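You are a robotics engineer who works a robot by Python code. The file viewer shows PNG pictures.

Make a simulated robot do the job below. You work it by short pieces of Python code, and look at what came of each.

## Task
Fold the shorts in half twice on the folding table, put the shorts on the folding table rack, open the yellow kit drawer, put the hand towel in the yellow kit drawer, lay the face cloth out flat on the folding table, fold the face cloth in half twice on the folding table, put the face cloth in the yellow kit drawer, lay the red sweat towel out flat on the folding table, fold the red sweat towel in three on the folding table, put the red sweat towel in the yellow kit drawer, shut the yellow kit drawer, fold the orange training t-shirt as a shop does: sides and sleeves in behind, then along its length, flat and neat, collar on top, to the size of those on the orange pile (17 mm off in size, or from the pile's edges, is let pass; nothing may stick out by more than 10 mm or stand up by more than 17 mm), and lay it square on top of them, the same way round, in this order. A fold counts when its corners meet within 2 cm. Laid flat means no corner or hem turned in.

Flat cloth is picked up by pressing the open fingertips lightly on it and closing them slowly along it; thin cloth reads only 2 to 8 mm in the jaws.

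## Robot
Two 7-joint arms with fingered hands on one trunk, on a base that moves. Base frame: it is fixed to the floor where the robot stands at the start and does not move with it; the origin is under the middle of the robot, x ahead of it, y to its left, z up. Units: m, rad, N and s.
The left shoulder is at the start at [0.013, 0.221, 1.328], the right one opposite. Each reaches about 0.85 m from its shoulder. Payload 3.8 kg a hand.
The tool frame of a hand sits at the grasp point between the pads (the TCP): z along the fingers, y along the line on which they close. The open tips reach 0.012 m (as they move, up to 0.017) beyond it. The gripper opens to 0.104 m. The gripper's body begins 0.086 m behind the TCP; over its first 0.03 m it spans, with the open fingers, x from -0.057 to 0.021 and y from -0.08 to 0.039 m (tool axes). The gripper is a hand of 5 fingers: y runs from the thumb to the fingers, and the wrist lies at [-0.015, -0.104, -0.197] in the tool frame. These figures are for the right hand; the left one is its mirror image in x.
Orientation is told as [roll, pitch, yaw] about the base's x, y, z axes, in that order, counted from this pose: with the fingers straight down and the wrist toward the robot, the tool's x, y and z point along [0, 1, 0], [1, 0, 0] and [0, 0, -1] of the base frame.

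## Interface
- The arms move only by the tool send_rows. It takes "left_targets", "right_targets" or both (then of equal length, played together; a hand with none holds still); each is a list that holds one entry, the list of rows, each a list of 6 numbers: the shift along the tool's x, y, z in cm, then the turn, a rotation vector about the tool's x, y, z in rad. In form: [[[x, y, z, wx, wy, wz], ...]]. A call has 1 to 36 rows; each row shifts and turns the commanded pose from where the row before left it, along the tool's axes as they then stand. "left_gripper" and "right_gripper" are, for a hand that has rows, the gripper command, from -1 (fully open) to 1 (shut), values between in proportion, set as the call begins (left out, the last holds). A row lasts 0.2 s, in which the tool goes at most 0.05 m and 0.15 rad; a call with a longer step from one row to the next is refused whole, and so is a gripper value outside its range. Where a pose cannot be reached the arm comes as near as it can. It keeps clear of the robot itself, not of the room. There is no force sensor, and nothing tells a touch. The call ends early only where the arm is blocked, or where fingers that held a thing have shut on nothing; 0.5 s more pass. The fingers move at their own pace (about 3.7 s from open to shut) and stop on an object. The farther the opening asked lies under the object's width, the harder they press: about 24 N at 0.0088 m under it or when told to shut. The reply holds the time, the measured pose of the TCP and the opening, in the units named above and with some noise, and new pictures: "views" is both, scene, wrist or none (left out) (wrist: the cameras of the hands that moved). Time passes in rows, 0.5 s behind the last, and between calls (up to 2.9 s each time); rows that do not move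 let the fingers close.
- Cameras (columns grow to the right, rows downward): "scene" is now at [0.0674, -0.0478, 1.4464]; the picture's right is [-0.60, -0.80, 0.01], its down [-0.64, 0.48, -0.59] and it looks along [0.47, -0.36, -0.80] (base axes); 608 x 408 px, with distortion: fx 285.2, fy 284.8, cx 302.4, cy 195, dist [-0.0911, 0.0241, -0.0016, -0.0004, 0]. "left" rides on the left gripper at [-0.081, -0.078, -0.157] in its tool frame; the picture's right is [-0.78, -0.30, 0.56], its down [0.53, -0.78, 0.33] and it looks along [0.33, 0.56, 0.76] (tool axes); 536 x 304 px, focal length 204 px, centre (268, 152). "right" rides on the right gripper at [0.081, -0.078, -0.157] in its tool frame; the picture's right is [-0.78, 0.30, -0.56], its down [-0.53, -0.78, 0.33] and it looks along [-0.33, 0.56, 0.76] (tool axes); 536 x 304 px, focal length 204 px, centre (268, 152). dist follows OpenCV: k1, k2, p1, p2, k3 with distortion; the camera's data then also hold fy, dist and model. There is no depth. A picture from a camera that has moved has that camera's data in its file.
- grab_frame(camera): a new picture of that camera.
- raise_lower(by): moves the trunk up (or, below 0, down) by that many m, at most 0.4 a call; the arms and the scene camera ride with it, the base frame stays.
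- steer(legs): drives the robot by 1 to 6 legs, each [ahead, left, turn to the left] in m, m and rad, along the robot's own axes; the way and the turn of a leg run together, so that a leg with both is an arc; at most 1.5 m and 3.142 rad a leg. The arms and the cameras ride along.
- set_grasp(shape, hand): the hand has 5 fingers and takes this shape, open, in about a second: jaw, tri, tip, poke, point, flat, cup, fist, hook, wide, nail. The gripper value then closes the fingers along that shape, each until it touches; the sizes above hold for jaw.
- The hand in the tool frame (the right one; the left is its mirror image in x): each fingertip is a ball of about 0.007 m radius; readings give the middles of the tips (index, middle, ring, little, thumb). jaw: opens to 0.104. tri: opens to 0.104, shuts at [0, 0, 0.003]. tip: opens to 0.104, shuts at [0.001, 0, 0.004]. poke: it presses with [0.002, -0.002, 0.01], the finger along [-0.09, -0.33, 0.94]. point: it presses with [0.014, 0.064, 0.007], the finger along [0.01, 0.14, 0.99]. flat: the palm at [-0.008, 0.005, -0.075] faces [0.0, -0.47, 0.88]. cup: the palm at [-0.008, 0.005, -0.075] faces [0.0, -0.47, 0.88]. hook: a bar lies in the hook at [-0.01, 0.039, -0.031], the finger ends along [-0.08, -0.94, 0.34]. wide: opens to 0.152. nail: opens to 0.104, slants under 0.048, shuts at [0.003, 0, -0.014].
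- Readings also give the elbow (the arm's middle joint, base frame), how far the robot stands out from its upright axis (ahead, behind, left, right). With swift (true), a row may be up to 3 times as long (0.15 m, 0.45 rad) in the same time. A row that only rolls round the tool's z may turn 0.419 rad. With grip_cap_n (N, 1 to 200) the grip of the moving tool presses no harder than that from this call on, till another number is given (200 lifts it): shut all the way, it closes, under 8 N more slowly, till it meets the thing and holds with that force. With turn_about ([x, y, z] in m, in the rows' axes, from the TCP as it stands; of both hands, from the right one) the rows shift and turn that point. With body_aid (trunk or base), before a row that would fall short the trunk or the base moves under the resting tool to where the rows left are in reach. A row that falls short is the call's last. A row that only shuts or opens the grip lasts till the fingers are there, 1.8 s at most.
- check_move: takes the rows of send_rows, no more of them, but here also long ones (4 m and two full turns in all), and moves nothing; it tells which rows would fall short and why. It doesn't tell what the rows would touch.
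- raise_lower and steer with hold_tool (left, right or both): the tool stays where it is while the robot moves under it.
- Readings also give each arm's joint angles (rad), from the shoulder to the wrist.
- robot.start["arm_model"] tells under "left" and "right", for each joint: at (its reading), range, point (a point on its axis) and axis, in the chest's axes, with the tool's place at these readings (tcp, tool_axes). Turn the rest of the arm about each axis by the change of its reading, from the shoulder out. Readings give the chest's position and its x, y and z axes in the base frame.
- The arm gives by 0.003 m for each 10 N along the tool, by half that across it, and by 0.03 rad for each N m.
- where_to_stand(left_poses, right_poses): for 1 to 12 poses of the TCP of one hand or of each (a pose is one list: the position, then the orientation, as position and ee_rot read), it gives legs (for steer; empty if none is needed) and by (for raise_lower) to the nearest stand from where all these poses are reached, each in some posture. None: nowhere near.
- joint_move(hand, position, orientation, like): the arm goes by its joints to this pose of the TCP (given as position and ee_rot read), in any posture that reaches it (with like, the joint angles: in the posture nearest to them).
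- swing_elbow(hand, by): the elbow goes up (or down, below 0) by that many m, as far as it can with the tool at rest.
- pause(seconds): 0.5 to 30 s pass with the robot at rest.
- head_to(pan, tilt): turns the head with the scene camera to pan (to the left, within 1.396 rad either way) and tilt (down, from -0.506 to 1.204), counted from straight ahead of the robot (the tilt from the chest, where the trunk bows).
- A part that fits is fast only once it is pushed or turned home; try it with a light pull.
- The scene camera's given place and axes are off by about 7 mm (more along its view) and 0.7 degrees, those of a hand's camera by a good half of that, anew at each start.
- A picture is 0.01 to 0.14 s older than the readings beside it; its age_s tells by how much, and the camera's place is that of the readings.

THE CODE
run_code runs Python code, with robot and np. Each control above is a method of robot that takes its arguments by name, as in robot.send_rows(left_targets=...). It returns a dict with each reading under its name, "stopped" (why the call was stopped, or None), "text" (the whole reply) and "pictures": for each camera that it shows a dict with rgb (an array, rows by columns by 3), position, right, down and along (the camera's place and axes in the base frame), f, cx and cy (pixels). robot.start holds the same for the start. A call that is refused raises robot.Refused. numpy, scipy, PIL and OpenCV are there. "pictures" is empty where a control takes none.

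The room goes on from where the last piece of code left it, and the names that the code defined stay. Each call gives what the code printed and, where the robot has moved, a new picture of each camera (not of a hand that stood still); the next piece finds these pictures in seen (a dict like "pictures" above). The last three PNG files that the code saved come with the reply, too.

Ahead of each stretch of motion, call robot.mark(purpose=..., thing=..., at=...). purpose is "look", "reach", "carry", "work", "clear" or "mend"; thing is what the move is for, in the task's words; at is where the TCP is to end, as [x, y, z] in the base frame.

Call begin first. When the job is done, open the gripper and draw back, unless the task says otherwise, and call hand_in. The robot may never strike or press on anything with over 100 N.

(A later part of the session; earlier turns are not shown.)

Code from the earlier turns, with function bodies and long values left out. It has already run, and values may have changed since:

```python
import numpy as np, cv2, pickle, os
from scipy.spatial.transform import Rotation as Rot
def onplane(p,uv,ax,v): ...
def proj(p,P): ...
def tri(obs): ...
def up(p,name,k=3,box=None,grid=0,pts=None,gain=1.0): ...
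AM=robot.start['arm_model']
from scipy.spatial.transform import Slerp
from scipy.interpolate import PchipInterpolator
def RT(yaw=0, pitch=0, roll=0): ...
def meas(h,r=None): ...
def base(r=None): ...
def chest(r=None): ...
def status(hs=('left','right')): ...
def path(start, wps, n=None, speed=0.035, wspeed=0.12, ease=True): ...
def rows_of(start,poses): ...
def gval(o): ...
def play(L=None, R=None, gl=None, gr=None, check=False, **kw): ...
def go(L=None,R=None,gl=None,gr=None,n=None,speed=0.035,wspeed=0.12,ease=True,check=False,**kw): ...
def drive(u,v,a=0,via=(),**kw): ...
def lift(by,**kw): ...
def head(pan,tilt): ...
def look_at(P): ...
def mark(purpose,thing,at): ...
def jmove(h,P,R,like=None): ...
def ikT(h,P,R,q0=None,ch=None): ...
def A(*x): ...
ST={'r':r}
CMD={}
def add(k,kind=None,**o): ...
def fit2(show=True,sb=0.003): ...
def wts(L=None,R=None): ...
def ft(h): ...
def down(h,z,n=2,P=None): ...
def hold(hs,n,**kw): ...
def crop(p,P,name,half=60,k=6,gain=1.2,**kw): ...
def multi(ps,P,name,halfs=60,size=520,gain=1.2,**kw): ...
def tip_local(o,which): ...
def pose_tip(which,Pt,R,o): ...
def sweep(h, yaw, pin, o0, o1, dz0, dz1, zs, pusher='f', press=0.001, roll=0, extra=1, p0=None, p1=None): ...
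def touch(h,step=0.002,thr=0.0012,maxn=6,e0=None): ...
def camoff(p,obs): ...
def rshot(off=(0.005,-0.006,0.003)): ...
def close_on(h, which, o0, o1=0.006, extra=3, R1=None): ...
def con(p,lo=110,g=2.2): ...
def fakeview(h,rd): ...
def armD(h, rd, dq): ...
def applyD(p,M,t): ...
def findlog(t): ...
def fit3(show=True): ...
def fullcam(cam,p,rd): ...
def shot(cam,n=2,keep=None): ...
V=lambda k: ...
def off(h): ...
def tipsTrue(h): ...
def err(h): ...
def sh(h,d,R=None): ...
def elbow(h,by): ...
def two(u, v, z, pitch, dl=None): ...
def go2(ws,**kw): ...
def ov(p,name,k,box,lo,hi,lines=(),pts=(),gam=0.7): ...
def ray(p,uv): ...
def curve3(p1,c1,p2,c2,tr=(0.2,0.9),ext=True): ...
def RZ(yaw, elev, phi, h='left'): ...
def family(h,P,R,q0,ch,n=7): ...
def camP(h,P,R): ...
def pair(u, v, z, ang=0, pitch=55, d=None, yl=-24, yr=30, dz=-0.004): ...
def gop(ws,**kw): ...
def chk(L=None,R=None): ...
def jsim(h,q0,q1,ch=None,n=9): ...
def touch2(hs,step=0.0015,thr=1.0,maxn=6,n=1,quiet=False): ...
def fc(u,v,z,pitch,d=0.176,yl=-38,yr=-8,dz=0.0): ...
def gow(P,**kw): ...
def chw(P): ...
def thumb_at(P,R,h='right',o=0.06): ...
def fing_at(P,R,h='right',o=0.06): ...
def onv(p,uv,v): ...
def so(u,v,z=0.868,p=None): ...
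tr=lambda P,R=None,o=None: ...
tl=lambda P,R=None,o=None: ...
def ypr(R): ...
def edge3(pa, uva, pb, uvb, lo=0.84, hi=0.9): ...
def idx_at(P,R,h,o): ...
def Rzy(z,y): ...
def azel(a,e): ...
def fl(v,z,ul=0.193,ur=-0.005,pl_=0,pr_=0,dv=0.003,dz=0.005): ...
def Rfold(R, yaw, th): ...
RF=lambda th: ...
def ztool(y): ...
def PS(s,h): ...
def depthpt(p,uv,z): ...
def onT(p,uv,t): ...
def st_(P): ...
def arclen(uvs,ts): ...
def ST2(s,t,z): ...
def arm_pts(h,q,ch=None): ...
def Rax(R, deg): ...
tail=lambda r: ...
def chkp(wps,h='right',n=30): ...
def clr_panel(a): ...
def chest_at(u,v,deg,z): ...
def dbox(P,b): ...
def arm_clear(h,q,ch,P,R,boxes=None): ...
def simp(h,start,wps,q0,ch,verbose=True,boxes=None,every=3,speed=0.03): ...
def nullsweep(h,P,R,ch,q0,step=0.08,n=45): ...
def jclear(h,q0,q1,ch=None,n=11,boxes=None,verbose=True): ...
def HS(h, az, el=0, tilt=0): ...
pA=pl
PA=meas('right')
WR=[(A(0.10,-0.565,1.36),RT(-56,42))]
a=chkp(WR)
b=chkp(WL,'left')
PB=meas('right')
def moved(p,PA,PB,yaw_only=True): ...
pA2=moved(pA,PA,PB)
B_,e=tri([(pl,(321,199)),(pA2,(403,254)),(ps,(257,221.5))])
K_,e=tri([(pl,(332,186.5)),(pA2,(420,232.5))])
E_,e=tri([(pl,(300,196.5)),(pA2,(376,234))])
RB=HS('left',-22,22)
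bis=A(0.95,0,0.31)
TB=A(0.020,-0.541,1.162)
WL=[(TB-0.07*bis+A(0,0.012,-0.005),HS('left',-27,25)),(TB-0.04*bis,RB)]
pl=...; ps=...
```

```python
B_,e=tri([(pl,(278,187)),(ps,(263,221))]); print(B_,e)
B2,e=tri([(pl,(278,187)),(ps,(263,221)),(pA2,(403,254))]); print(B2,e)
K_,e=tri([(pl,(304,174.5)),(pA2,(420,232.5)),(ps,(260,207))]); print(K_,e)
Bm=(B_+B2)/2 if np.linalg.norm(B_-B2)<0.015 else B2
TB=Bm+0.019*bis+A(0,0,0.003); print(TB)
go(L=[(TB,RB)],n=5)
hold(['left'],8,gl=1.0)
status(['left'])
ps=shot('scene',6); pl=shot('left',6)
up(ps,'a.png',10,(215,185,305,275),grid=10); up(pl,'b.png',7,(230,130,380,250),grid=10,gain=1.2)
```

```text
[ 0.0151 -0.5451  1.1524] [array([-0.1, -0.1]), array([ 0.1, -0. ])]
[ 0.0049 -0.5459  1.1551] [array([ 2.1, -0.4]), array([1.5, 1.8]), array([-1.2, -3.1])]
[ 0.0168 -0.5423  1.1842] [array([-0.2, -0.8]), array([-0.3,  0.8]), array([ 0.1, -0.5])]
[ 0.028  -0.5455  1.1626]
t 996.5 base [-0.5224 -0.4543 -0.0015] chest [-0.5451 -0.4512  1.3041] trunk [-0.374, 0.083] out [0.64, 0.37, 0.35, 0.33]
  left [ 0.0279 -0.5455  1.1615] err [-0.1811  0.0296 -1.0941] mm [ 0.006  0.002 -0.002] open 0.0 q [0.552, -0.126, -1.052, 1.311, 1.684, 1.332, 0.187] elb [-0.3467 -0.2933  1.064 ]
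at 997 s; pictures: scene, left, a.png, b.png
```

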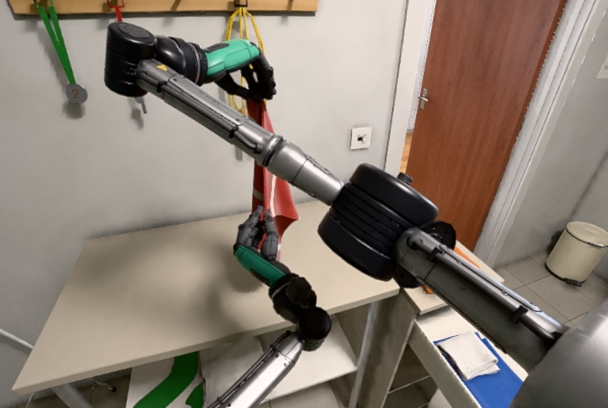

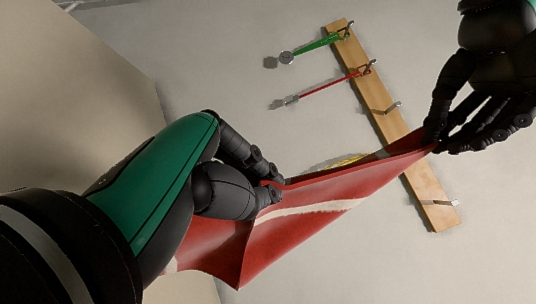

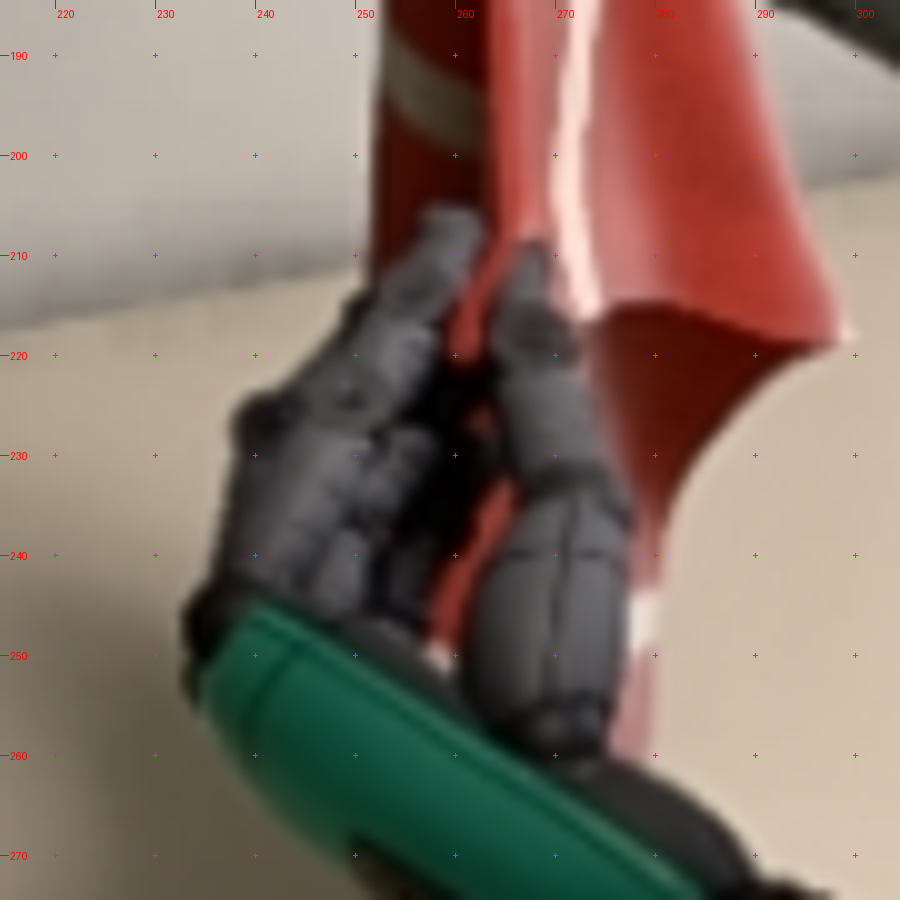

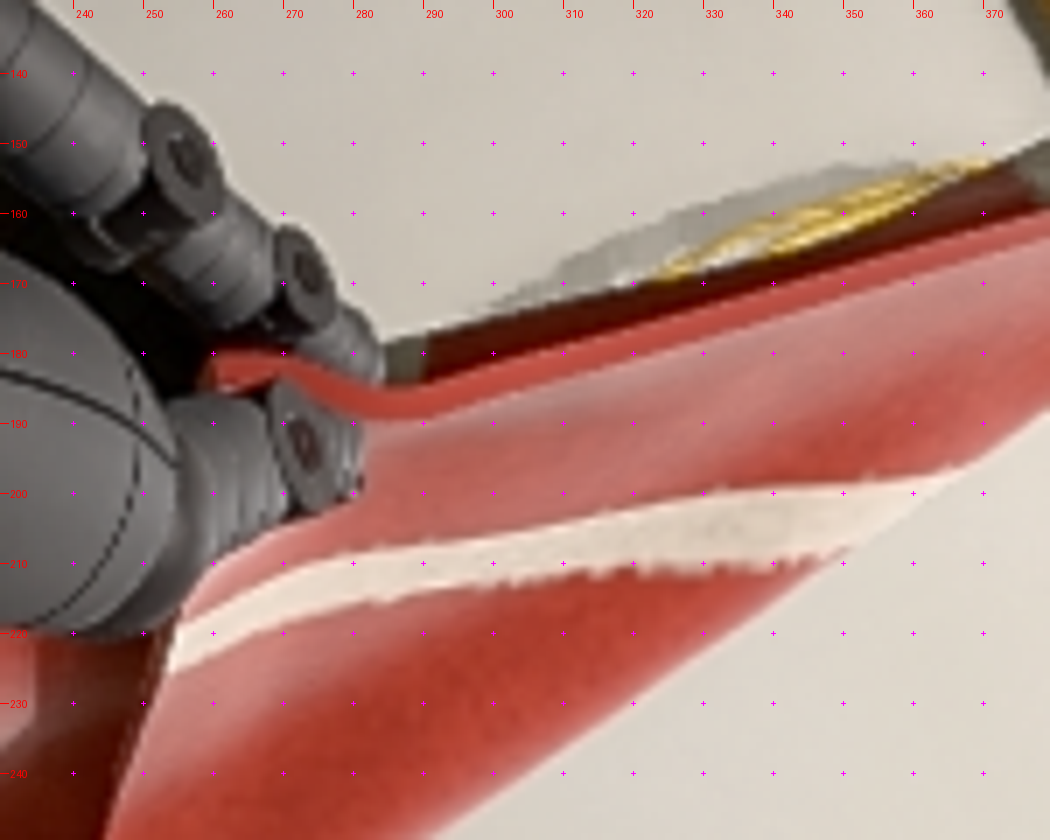

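```python
def sl(Ra,Rb,t): return Slerp([0,1],Rot.from_matrix([Ra,Rb]))(t).as_matrix()
RL1=RT(-45,35)
WL=[(A(0.04,-0.50,1.20),sl(RB,RL1,0.3)),(A(0.06,-0.47,1.28),sl(RB,RL1,0.68)),(A(0.08,-0.48,1.345),RL1)]
WR=[(A(0.09,-0.62,1.33),RT(-22,44)),(A(0.08,-0.65,1.265),RT(8,47)),(A(0.07,-0.595,1.18),RT(30,50))]
def both(WL,WR,n):
    # waypoints of both hands reached at the same times
    m=len(WL); s=np.arange(m+1)/m; t=np.arange(1,n+1)/n; a=0.18
    t=np.where(t<a,t*t/(2*a),np.where(t>1-a,1-a-(1-t)**2/(2*a),t-a/2))/(1-a); out=[]
    for h,W in (('left',WL),('right',WR)):
        K=[CMD[h]]+list(W); fp=PchipInterpolator(s,np.array([k[0] for k in K])); fr=Slerp(s,Rot.from_matrix(np.array([k[1] for k in K])))
        out.append(list(zip(fp(np.clip(t,0,1)),fr(np.clip(t,0,1)).as_matrix())))
    return out
def chkb(QL,QR):
    k=max(1,int(np.ceil(len(QL)/36))); a={}
    for h,Q in (('left',QL),('right',QR)):
        rw=rows_of(CMD[h],Q); print(h,'max step',round(np.linalg.norm(rw[:,:3],axis=1).max(),2),round(np.linalg.norm(rw[:,3:],axis=1).max(),3))
        a[h+'_targets']=[rows_of(CMD[h],Q[::-1][::k][::-1]).tolist()]
    t=robot.check_move(**a)['text']; print([l for l in t.split('\n') if 'fingertips' not in l]); return 'every row' in t
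QL,QR=both(WL,WR,22)
print([round(float(np.linalg.norm(a[0]-b[0])),3) for a,b in zip(QL,QR)])
if chkb(QL,QR):
    mark('carry','red sweat towel',WL[-1][0])
    play(L=QL,R=QR)
    status()
    ps=shot('scene',3); up(ps,'a.png',3,(130,50,430,330))
```

```text
[0.211, 0.209, 0.206, 0.202, 0.197, 0.192, 0.188, 0.184, 0.18, 0.177, 0.175, 0.177, 0.179, 0.182, 0.183, 0.184, 0.186, 0.189, 0.193, 0.197, 0.2, 0.201]
left max step 1.63 0.132
right max step 1.82 0.099
['every row is in reach']
t 1001.9 base [-0.5224 -0.4543 -0.0015] chest [-0.545  -0.4511  1.3037] trunk [-0.374, 0.083] out [0.64, 0.37, 0.41, 0.53]
  left [ 0.0793 -0.4822  1.3384] err [-0.6503 -2.2084 -6.6   ] mm [ 0.01   0.01  -0.001] open 0.0 q [2.41, 0.442, -2.299, 1.543, 2.602, -0.131, -0.291] elb [-0.3031 -0.1261  1.4902]
  right [ 0.0706 -0.5928  1.1852] err [0.5541 2.1802 5.2   ] mm [ 0.008 -0.005  0.004] open 0.0 q [0.698, 0.97, -0.717, 1.923, 0.541, -0.298, 0.604] elb [-0.3769 -0.9029  1.1759]
at 1003 s; pictures: scene, right, left, a.png
```

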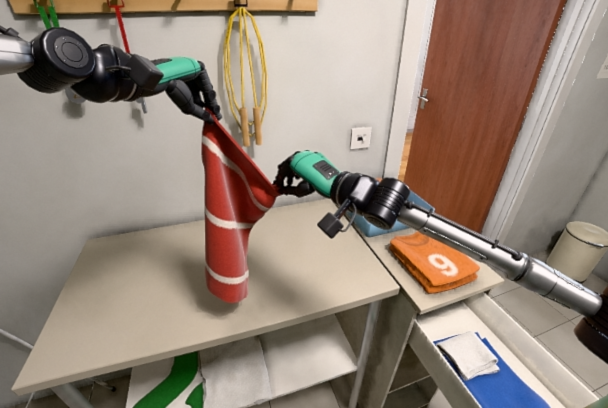

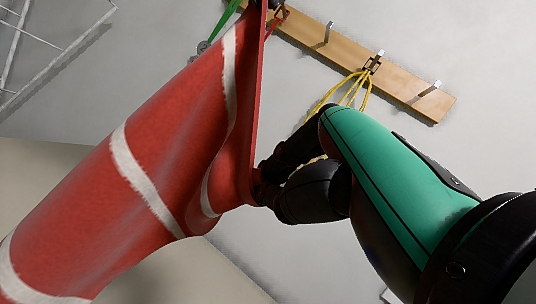

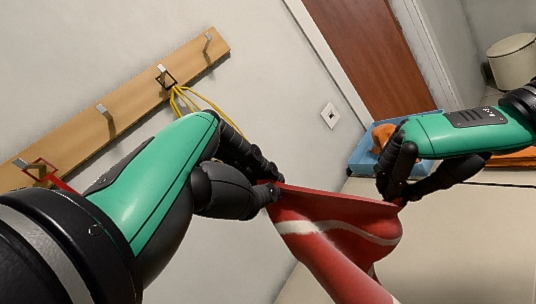

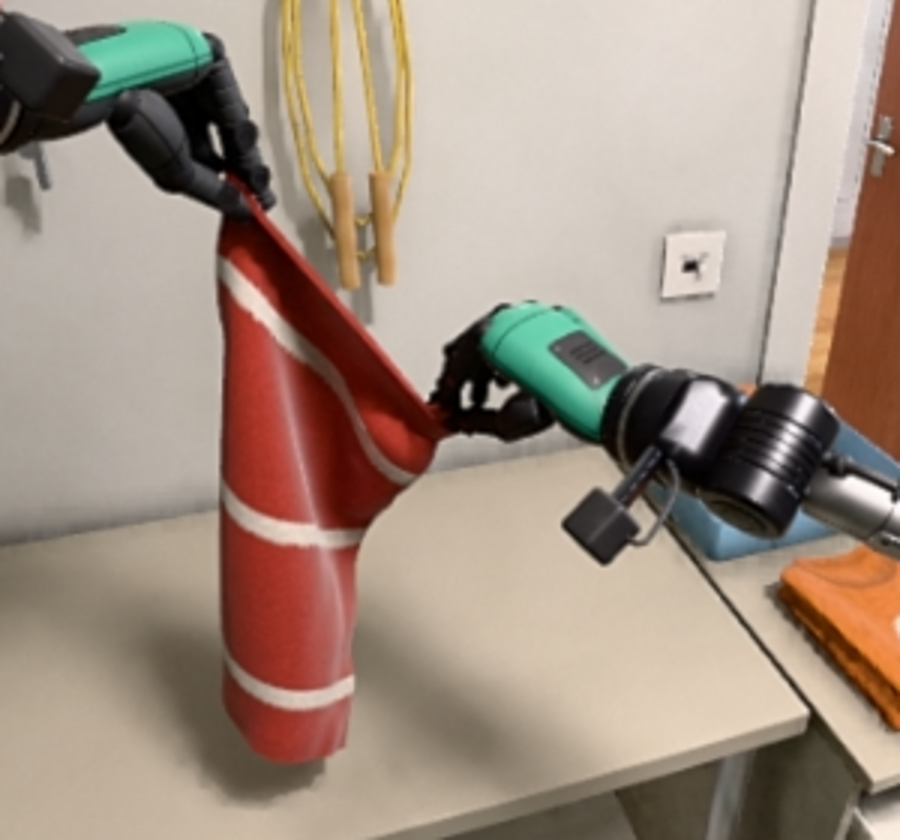

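```python
RR1=HS('right',55,10)
mark('reach','red sweat towel',A(0.07,-0.54,1.13))
go(R=[(A(0.07,-0.588,1.19),RT(30,50))],gr=gval(0.04),n=3)
WR=[(A(0.05,-0.625,1.17),sl(RT(30,50),RR1,0.45)),(A(0.02,-0.64,1.12),RR1)]
if chkp(WR):
    go(R=WR,speed=0.02)
    hold(['right'],5)
    status()
    ps=shot('scene',4); pr=shot('right',4); pl=shot('left',4)
    up(ps,'a.png',4,(160,90,360,320),grid=20); up(pr,'b.png',2,grid=40)
```

```text
13 every row is in reach
t 1010.1 base [-0.5224 -0.4543 -0.0015] chest [-0.5451 -0.4512  1.3037] trunk [-0.374, 0.083] out [0.64, 0.37, 0.41, 0.44]
  left [ 0.08   -0.4811  1.3447] err [ 0.046  -1.1106 -0.3   ] mm [ 0.     0.002 -0.001] open 0.0 q [2.412, 0.45, -2.292, 1.541, 2.602, -0.131, -0.295] elb [-0.3037 -0.124   1.4899]
  right [ 0.0212 -0.6404  1.1211] err [ 1.1598 -0.4292  1.1   ] mm [-0.006  0.004  0.   ] open 0.0414 q [-0.038, 0.548, -0.161, 1.904, 0.967, -0.014, 1.243] elb [-0.4926 -0.8212  1.05  ]
at 1013 s; pictures: scene, right, left, a.png, b.png
```

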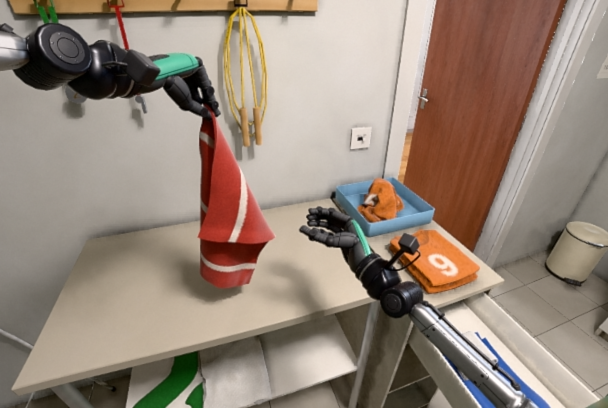

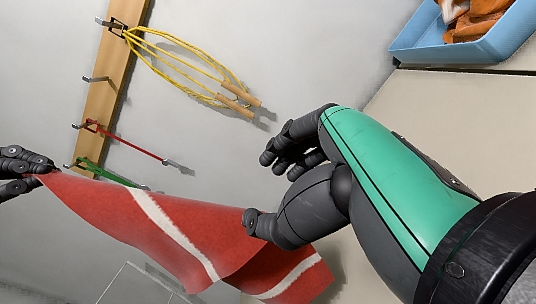

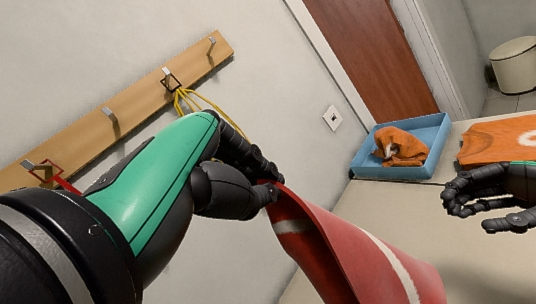

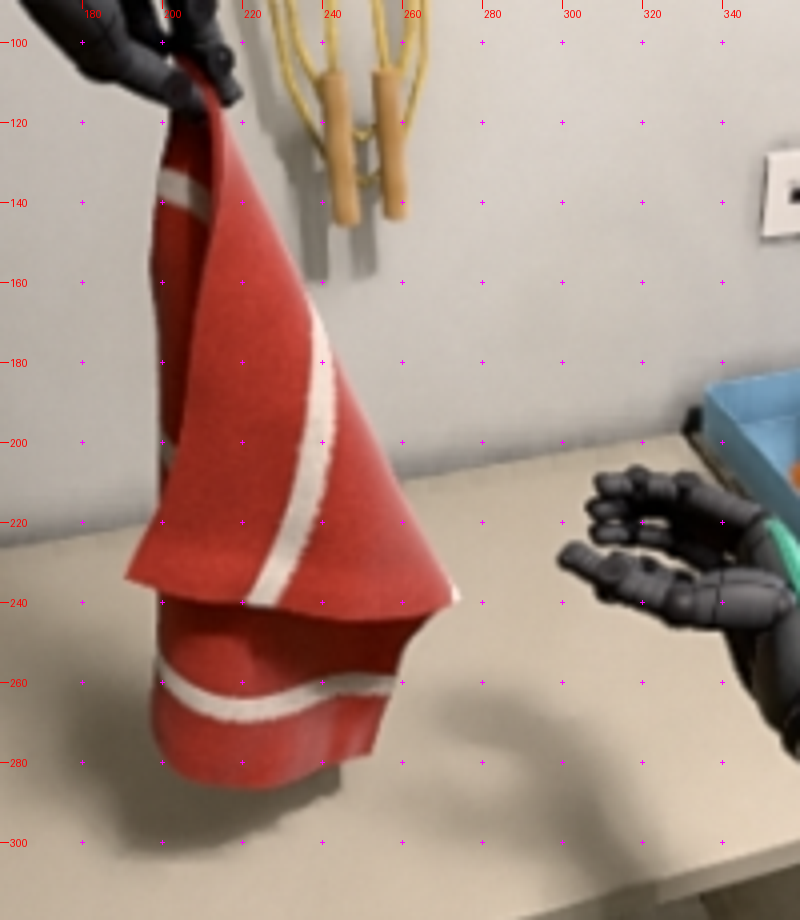

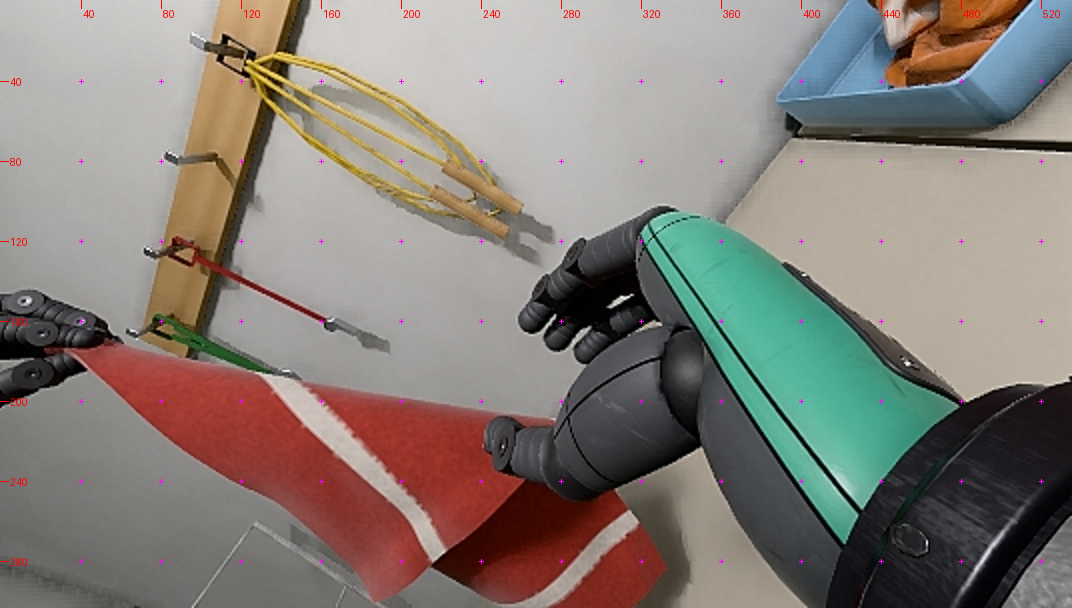

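```python
qn=np.array(ST['r']['left_joint angles'])
Pt,Rt_=A(0.10,-0.44,1.35),RT(28,32)
qs=nullsweep('left',Pt,Rt_,chest(),[1.3,0.1,-0.6,1.4,0.6,-1.7,-0.7],step=0.2,n=12)
for q in qs[::2]: print(np.round(q,2),np.round(arm_pts('left',q)[3],2))
print(AM['left']['range'])
chkp([(Pt,Rt_)],'left')
q,w,em=simp('left',CMD['left'],[(Pt,Rt_)],qn,chest(),True,every=2)
# wall things
p1_=V('pile1')
print('rope',onplane(ps,(245,146),0,0.48),onplane(ps,(258,144),0,0.48),'medals',onplane(ps,(76,98),0,0.495),onplane(ps,(143,110),0,0.495))
```

```text
[ 2.21  0.05 -1.94  1.25  1.05 -1.52  1.62] [-0.26 -0.24  1.46]
[ 2.05  0.1  -1.71  1.25  0.82 -1.64  1.53] [-0.24 -0.23  1.43]
[ 1.88  0.1  -1.48  1.25  0.58 -1.74  1.42] [-0.22 -0.23  1.39]
[ 1.72  0.07 -1.26  1.25  0.33 -1.8   1.29] [-0.21 -0.24  1.35]
[ 1.57  0.   -1.04  1.25  0.08 -1.83  1.14] [-0.21 -0.26  1.31]
[ 1.44 -0.09 -0.84  1.25 -0.18 -1.83  0.99] [-0.22 -0.28  1.28]
[ 1.33 -0.22 -0.64  1.25 -0.44 -1.78  0.84] [-0.23 -0.31  1.25]
[ 1.23 -0.36 -0.45  1.25 -0.7  -1.7   0.71] [-0.24 -0.35  1.23]
[[-1.15192, 2.96706], [-0.40143, 2.56563], [-2.56563, 2.56563], [0.03491, 2.51327], [-2.86234, 2.86234], [-2.00713, 2.00713], [-3.00197, 3.00197]]
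10 every row is in reach
1 [ 0.084 -0.473  1.346] [ 2.59  0.27 -2.54  1.58  2.83  0.   -0.21] elb [-0.33 -0.17  1.53] (0.504, (4, 'table')) 0.0205
3 [ 0.087 -0.465  1.347] [ 2.55  0.26 -2.54  1.48  2.83 -0.05 -0.15] elb [-0.32 -0.17  1.52] (0.505, (4, 'table')) 0.0807
5 [ 0.091 -0.458  1.348] [ 2.5   0.24 -2.54  1.34  2.83 -0.15 -0.07] elb [-0.31 -0.18  1.51] (0.507, (4, 'table')) 0.1401
7 [ 0.095 -0.451  1.349] [ 2.68 -0.06 -2.51  1.52  1.46 -0.77  1.75] elb [-0.35 -0.27  1.55] (0.508, (4, 'table')) 0.0
9 [ 0.098 -0.444  1.35 ] [ 2.62 -0.17 -2.51  1.35  1.61 -1.    1.73] elb [-0.34 -0.3   1.53] (0.51, (4, 'table')) 0.0
10 [ 0.1  -0.44  1.35] [ 2.57 -0.23 -2.52  1.25  1.67 -1.12  1.71] elb [-0.33 -0.31  1.52] (0.511, (4, 'table')) 0.0
rope [ 0.48   -0.575   1.1301] [ 0.48   -0.6184  1.1318] medals [ 0.495  -0.1317  1.3208] [ 0.495  -0.2933  1.2715]
at 1016 s; pictures: scene
```

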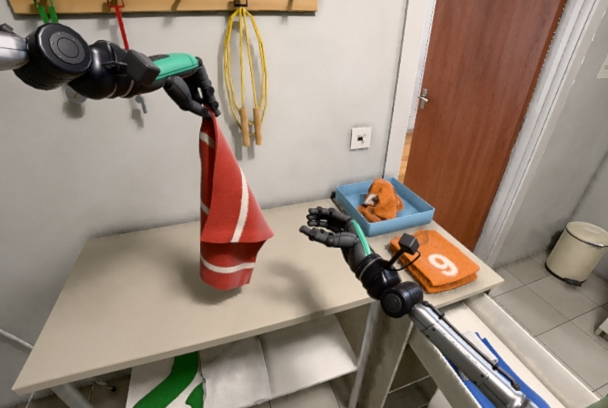

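```python
ps=shot('scene',1); pr=shot('right',1)
up(ps,'a.png',7,(175,170,295,300),grid=10); up(pr,'b.png',5,(110,190,300,304),grid=10)
```

```text
at 1019 s; pictures: a.png, b.png
```

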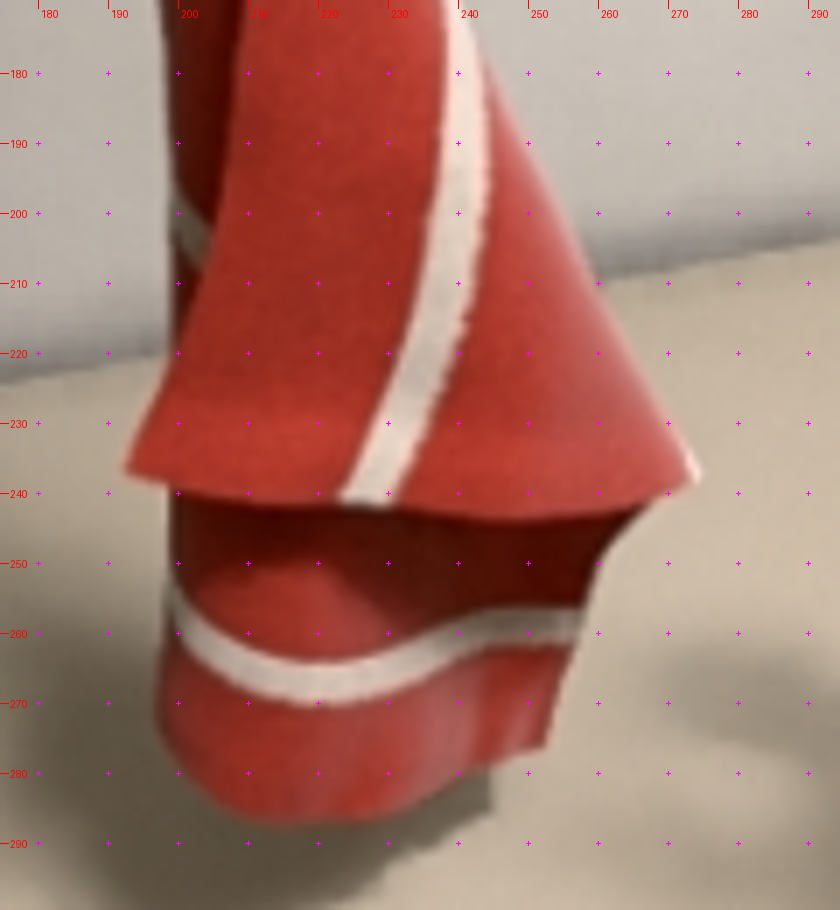

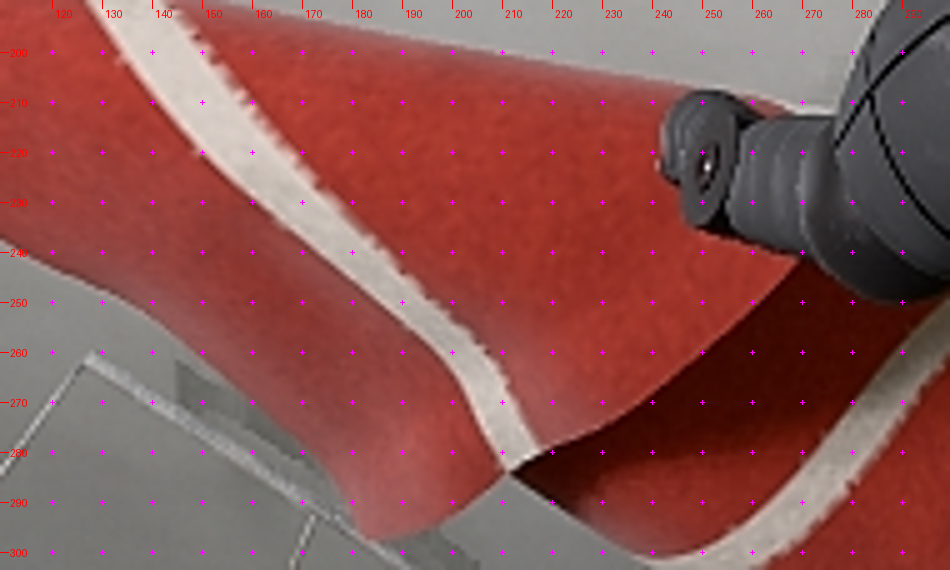

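```python
Ac,e=tri([(ps,(192,237)),(pr,(182,297))]); print(Ac,e)
Sc,e=tri([(ps,(223,241)),(pr,(211,283.5))]); print(Sc,e)
d=Ac-Sc; print(np.degrees(np.arctan2(d[1],d[0])),np.linalg.norm(d),Ac-meas('left')[0],np.linalg.norm(Ac-meas('left')[0]))
```

```text
[ 0.0482 -0.4099  1.1199] [array([-0. ,  0.3]), array([-0.2, -0.4])]
[ 0.0429 -0.4658  1.1   ] [array([-0. ,  0.5]), array([-0.4, -0.8])]
84.58968371597577 0.05949557741368434 [-0.0319  0.0712 -0.2248] 0.2379291171003743
at 1019 s; pictures: none, as the robot has not moved
```

```python
Pt,Rt_=A(0.10,-0.365,1.355),RT(48,38)
qt,e=ikT('left',Pt,Rt_,[1.4,-0.1,-0.8,1.15,-0.4,-1.9,1.05]); print(np.round(qt,2),e)
jclear('left',qn,qt,n=9)
```

```text
[ 1.43 -0.09 -0.84  1.15 -0.45 -1.95  1.04] 4.392734232066644e-06
0.0 [ 0.08  -0.481  1.344] zdir [ 0.4  -0.4  -0.82] elb [-0.3  -0.12  1.49] (0.502, (4, 'table')) 0.484
0.1 [ 0.05  -0.527  1.307] zdir [ 0.33 -0.27 -0.9 ] elb [-0.28 -0.15  1.47] (0.477, (4, 'table')) 0.447
0.2 [ 0.042 -0.548  1.284] zdir [ 0.36 -0.1  -0.93] elb [-0.26 -0.17  1.45] (0.462, (4, 'table')) 0.424
0.4 [ 0.054 -0.556  1.284] zdir [ 0.44  0.05 -0.9 ] elb [-0.24 -0.19  1.43] (0.462, (4, 'table')) 0.424
0.5 [ 0.077 -0.552  1.304] zdir [ 0.52  0.17 -0.84] elb [-0.23 -0.21  1.4 ] (0.477, (4, 'table')) 0.444
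0.6 [ 0.101 -0.531  1.335] zdir [ 0.57  0.27 -0.78] elb [-0.22 -0.23  1.37] (0.5, (0, 'table')) 0.475
0.8 [ 0.118 -0.489  1.361] zdir [ 0.56  0.34 -0.75] elb [-0.21 -0.25  1.34] (0.47, (0, 'table')) 0.501
0.9 [ 0.119 -0.43   1.371] zdir [ 0.51  0.41 -0.76] elb [-0.21 -0.26  1.31] (0.442, (0, 'table')) 0.511
1.0 [ 0.1   -0.365  1.355] zdir [ 0.41  0.46 -0.79] elb [-0.22 -0.28  1.28] (0.415, (0, 'table')) 0.495
at 1019 s; pictures: none, as the robot has not moved
```

```python
WL=[(A(0.09,-0.43,1.35),RT(0,35)),(A(0.10,-0.38,1.355),RT(46,36))]
RR2=HS('right',24,22)
WR=[(A(-0.04,-0.58,1.10),sl(CMD['right'][1],RR2,0.5)),(A(-0.06,-0.44,1.09),RR2)]
QL,QR=both(WL,WR,24)
if chkb(QL,QR):
    mark('reach','red sweat towel',A(0.05,-0.42,1.135))
    play(L=QL,R=QR)
    status()
    ps=shot('scene',1); pr=shot('right',1)
    up(ps,'a.png',4,(90,90,310,330),grid=20); up(pr,'b.png',2,grid=40)
```

```text
left max step 0.52 0.082
right max step 1.67 0.029
['every row is in reach']
t 1026.5 base [-0.5224 -0.4543 -0.0015] chest [-0.5453 -0.451   1.3038] trunk [-0.374, 0.083] out [0.64, 0.37, 0.35, 0.33]
  left [ 0.0994 -0.3802  1.3552] err [-0.5573 -0.2391  0.2   ] mm [ 0.001  0.002 -0.002] open 0.0 q [2.086, 0.044, -1.843, 1.129, 0.853, -1.819, 1.637] elb [-0.2425 -0.2472  1.436 ]
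  right [-0.0592 -0.4405  1.0913] err [ 0.8181 -0.4982  1.3   ] mm [-0.004  0.004  0.003] open 0.0414 q [0.016, 0.031, -0.829, 1.667, 1.285, 1.086, 0.314] elb [-0.4874 -0.6608  1.0111]
at 1027 s; pictures: scene, right, left, a.png, b.png
```

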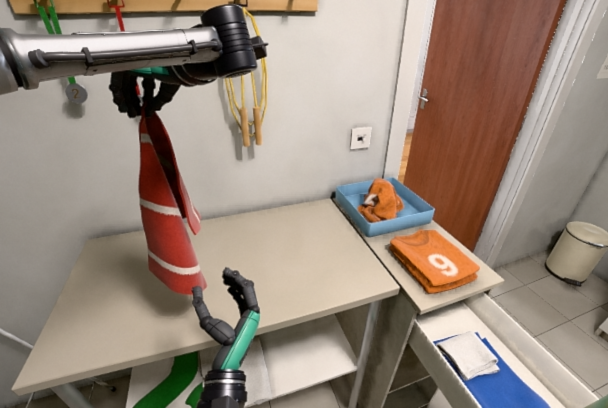

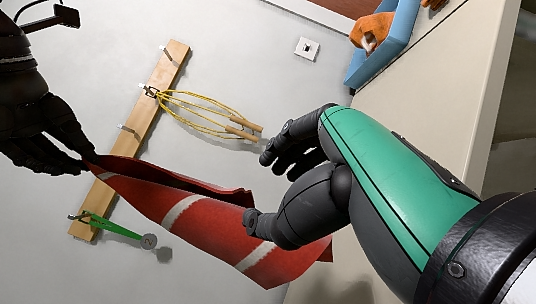

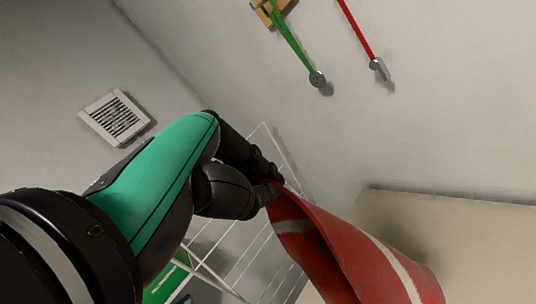

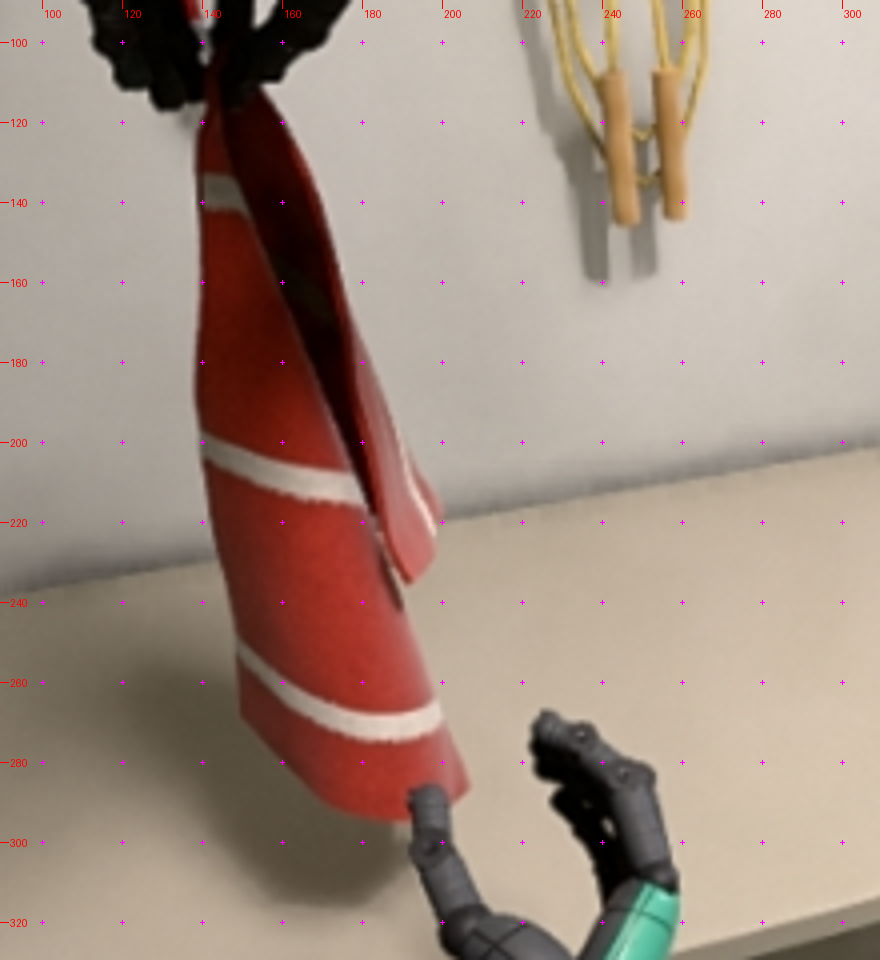

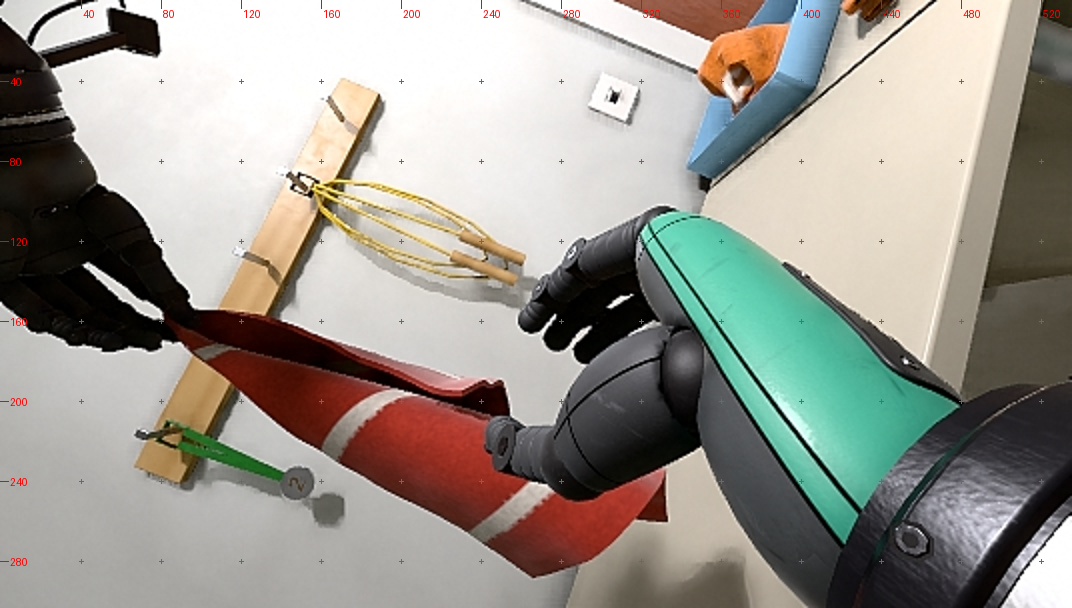

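```python
ps=shot('scene',2); pr=shot('right',2)
up(ps,'a.png',12,(155,180,225,260),grid=5,gain=1.2); up(pr,'b.png',10,(175,165,275,235),grid=5,gain=1.3)
```

```text
at 1029 s; pictures: a.png, b.png
```

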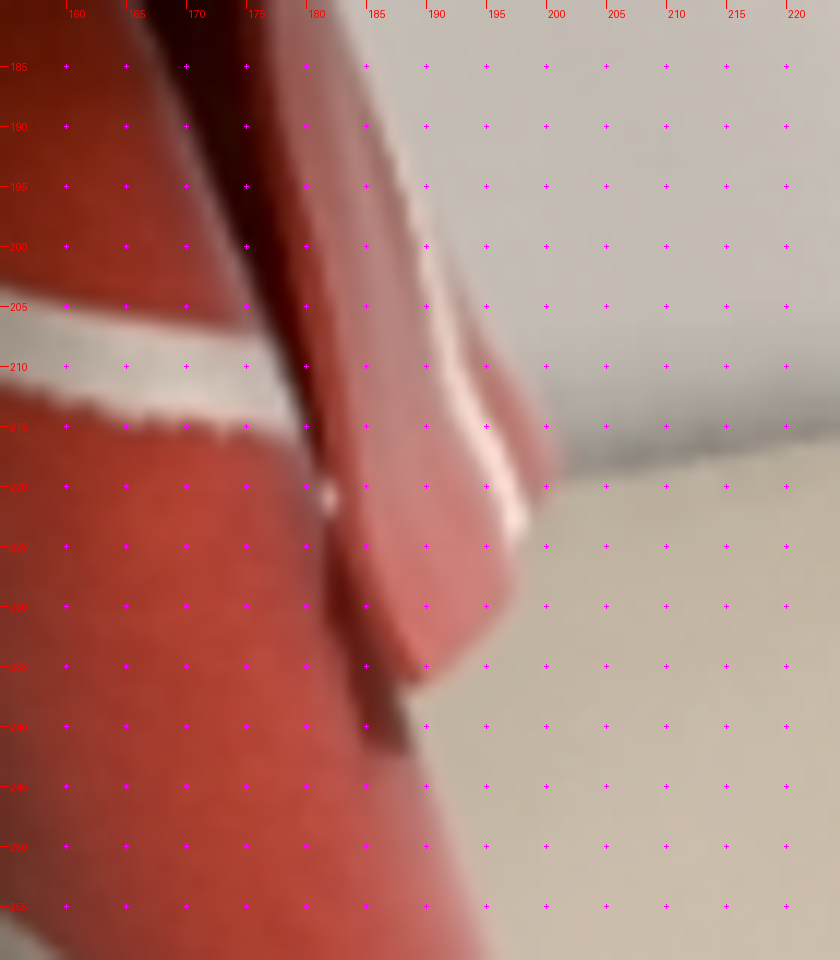

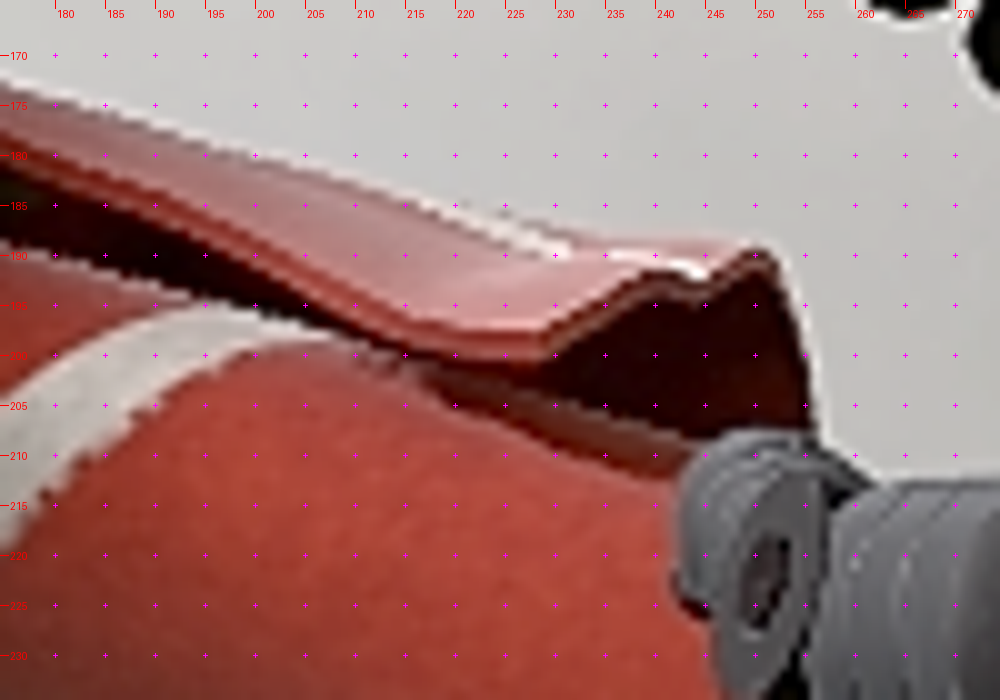

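```python
Ac,e=tri([(ps,(188.5,236.5)),(pr,(228.5,199))]); print('A',Ac,e)
Eb,e=tri([(ps,(197,230)),(pr,(239.5,192))]); print('bend',Eb,e)
Sc,e=tri([(ps,(197,224.5)),(pr,(244,193))]); print('stripe',Sc,e)
Hm=edge3(ps,[(184,223),(182,212)],pr,[(228,199.5),(220,199),(212,196),(200,190),(185,183),(175,179)],1.05,1.3)
Bd=edge3(ps,[(165,210.5),(172,211.5)],pr,[(175,210),(185,202),(193,198),(202,197)],1.05,1.3)
print(tri([(ps,(187,242)),(pr,(240,210))]))
```

```text
A [ 0.0471 -0.4055  1.1241] [array([ 0.7, -0.1]), array([-0.4,  0.9])]
bend [ 0.0769 -0.4187  1.1147] [array([ 0.1, -0. ]), array([-0.1,  0.1])]
stripe [ 0.1063 -0.4178  1.108 ] [array([ 0.2, -0. ]), array([-0.1,  0.2])]
(184, 223) [ 0.0598 -0.4005  1.1479] 0.2
(182, 212) [ 0.087  -0.3976  1.1562] 0.0
(165, 210.5) [ 0.0588 -0.3742  1.1823] 0.0
(172, 211.5) [ 0.0636 -0.3845  1.175 ] 0.3
(array([ 0.0578, -0.3972,  1.1037]), [array([ 0.1, -0. ]), array([-0.1,  0.1])])
at 1029 s; pictures: none, as the robot has not moved
```

```python
RA=HS('right',10,18); bisA=A(0.95,-0.15,0.28); bisA/=np.linalg.norm(bisA)
TA=A(0.066,-0.411,1.133)
WR=[(TA-0.085*A(0.96,0,0.28)+A(0,-0.008,0),HS('right',16,20)),(TA-0.045*A(0.96,0,0.28),RA)]
if chkp(WR):
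    mark('reach','red sweat towel',TA)
    go(R=WR,gr=gval(0.028),speed=0.018)
    status(['right']); print(tipsTrue('right'))
    ps=shot('scene',2); pr=shot('right',2)
    up(ps,'a.png',10,(150,190,240,280),grid=5,gain=1.2); up(pr,'b.png',9,(190,145,300,235),grid=5,gain=1.3)
```

```text
3 every row is in reach
t 1030.7 base [-0.5224 -0.4543 -0.0015] chest [-0.5452 -0.4512  1.304 ] trunk [-0.374, 0.083] out [0.64, 0.37, 0.35, 0.33]
  right [ 0.0238 -0.4123  1.1212] err [ 1.011  -1.2708  0.8   ] mm [ 0.004  0.008 -0.003] open 0.0256 q [0.445, -0.157, -0.949, 1.272, 1.593, 1.433, 0.148] elb [-0.373  -0.6042  1.0509]
[[ 0.0298 -0.4319  1.1322]
 [ 0.0346 -0.4317  1.1153]
 [ 0.0374 -0.4312  1.0991]
 [ 0.03   -0.4353  1.0806]
 [ 0.0234 -0.3902  1.126 ]]
at 1032 s; pictures: scene, right, a.png, b.png
```

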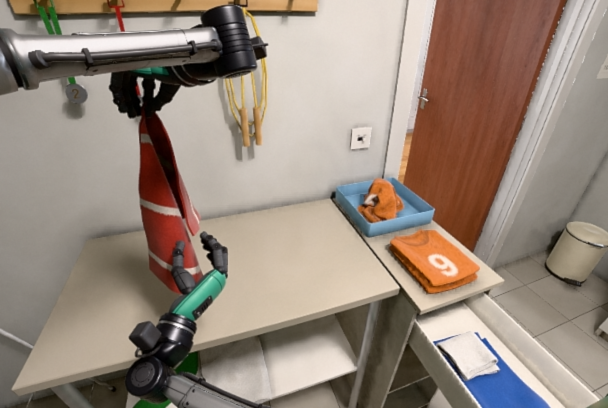

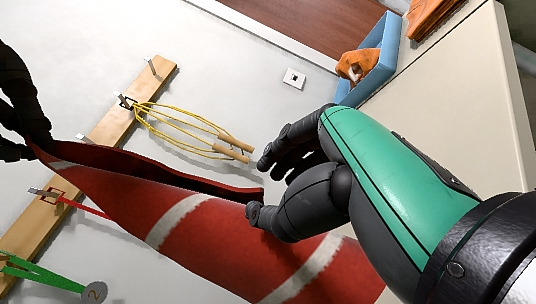

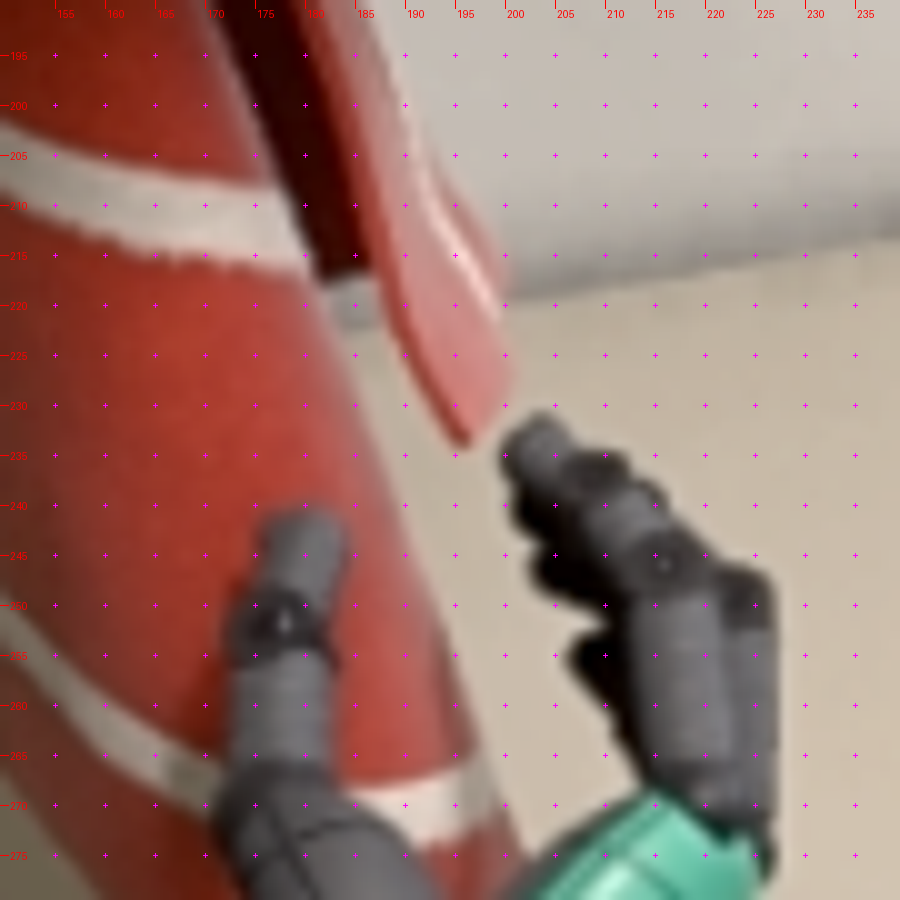

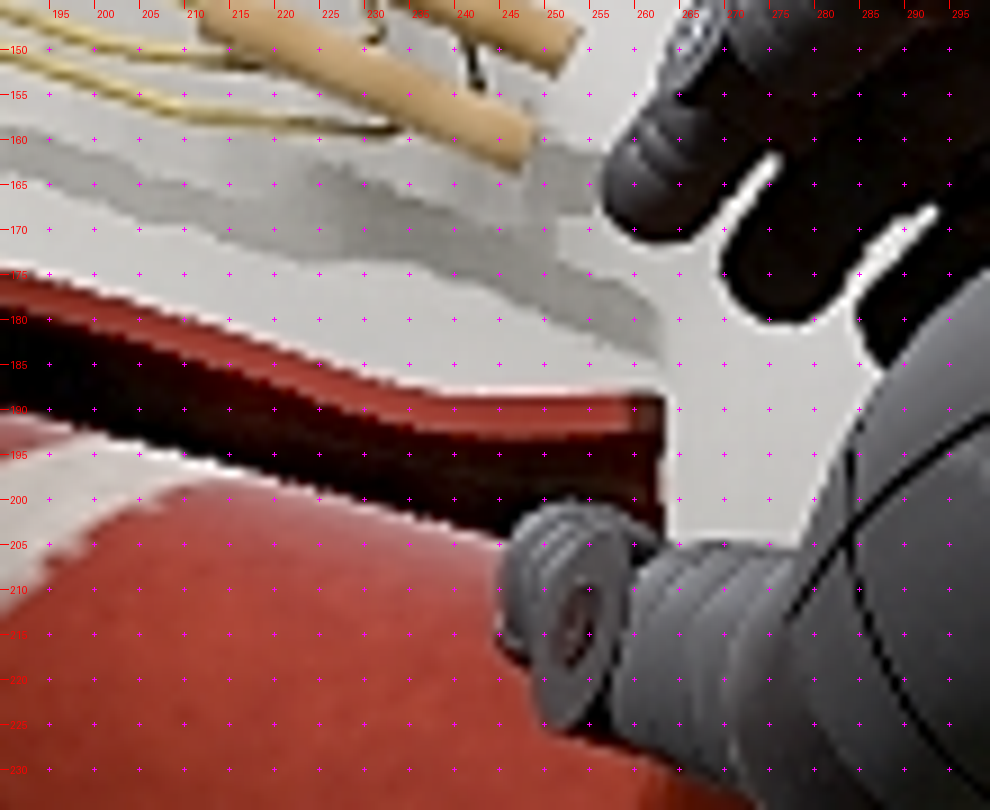

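```python
Ac2,e=tri([(ps,(196,234)),(pr,(260,190.5))]); print(Ac2,e)
TA=A((Ac2[0]+Ac[0])/2+0.021,-0.4145,(Ac2[2]+Ac[2])/2+0.009); print(TA)
go(R=[(TA,RA)],n=5)
hold(['right'],6,gr=1.0)
status(['right'])
ps=shot('scene',2); pr=shot('right',2)
up(ps,'a.png',10,(150,180,240,270),grid=5,gain=1.2); up(pr,'b.png',9,(200,145,310,235),grid=5,gain=1.3)
```

```text
[ 0.0586 -0.4164  1.1197] [array([-0.5, -0.2]), array([ 0.7, -0.6])]
[ 0.0738 -0.4145  1.1309]
t 1036.0 base [-0.5224 -0.4543 -0.0015] chest [-0.545  -0.4511  1.3036] trunk [-0.374, 0.083] out [0.64, 0.37, 0.35, 0.33]
  right [ 0.075  -0.4151  1.1307] err [ 1.1275 -0.5928 -0.1783] mm [-0.003  0.007 -0.001] open 0.0 q [0.707, -0.124, -1.103, 1.093, 1.876, 1.503, 0.229] elb [-0.3146 -0.6111  1.0899]
at 1037 s; pictures: scene, right, a.png, b.png
```

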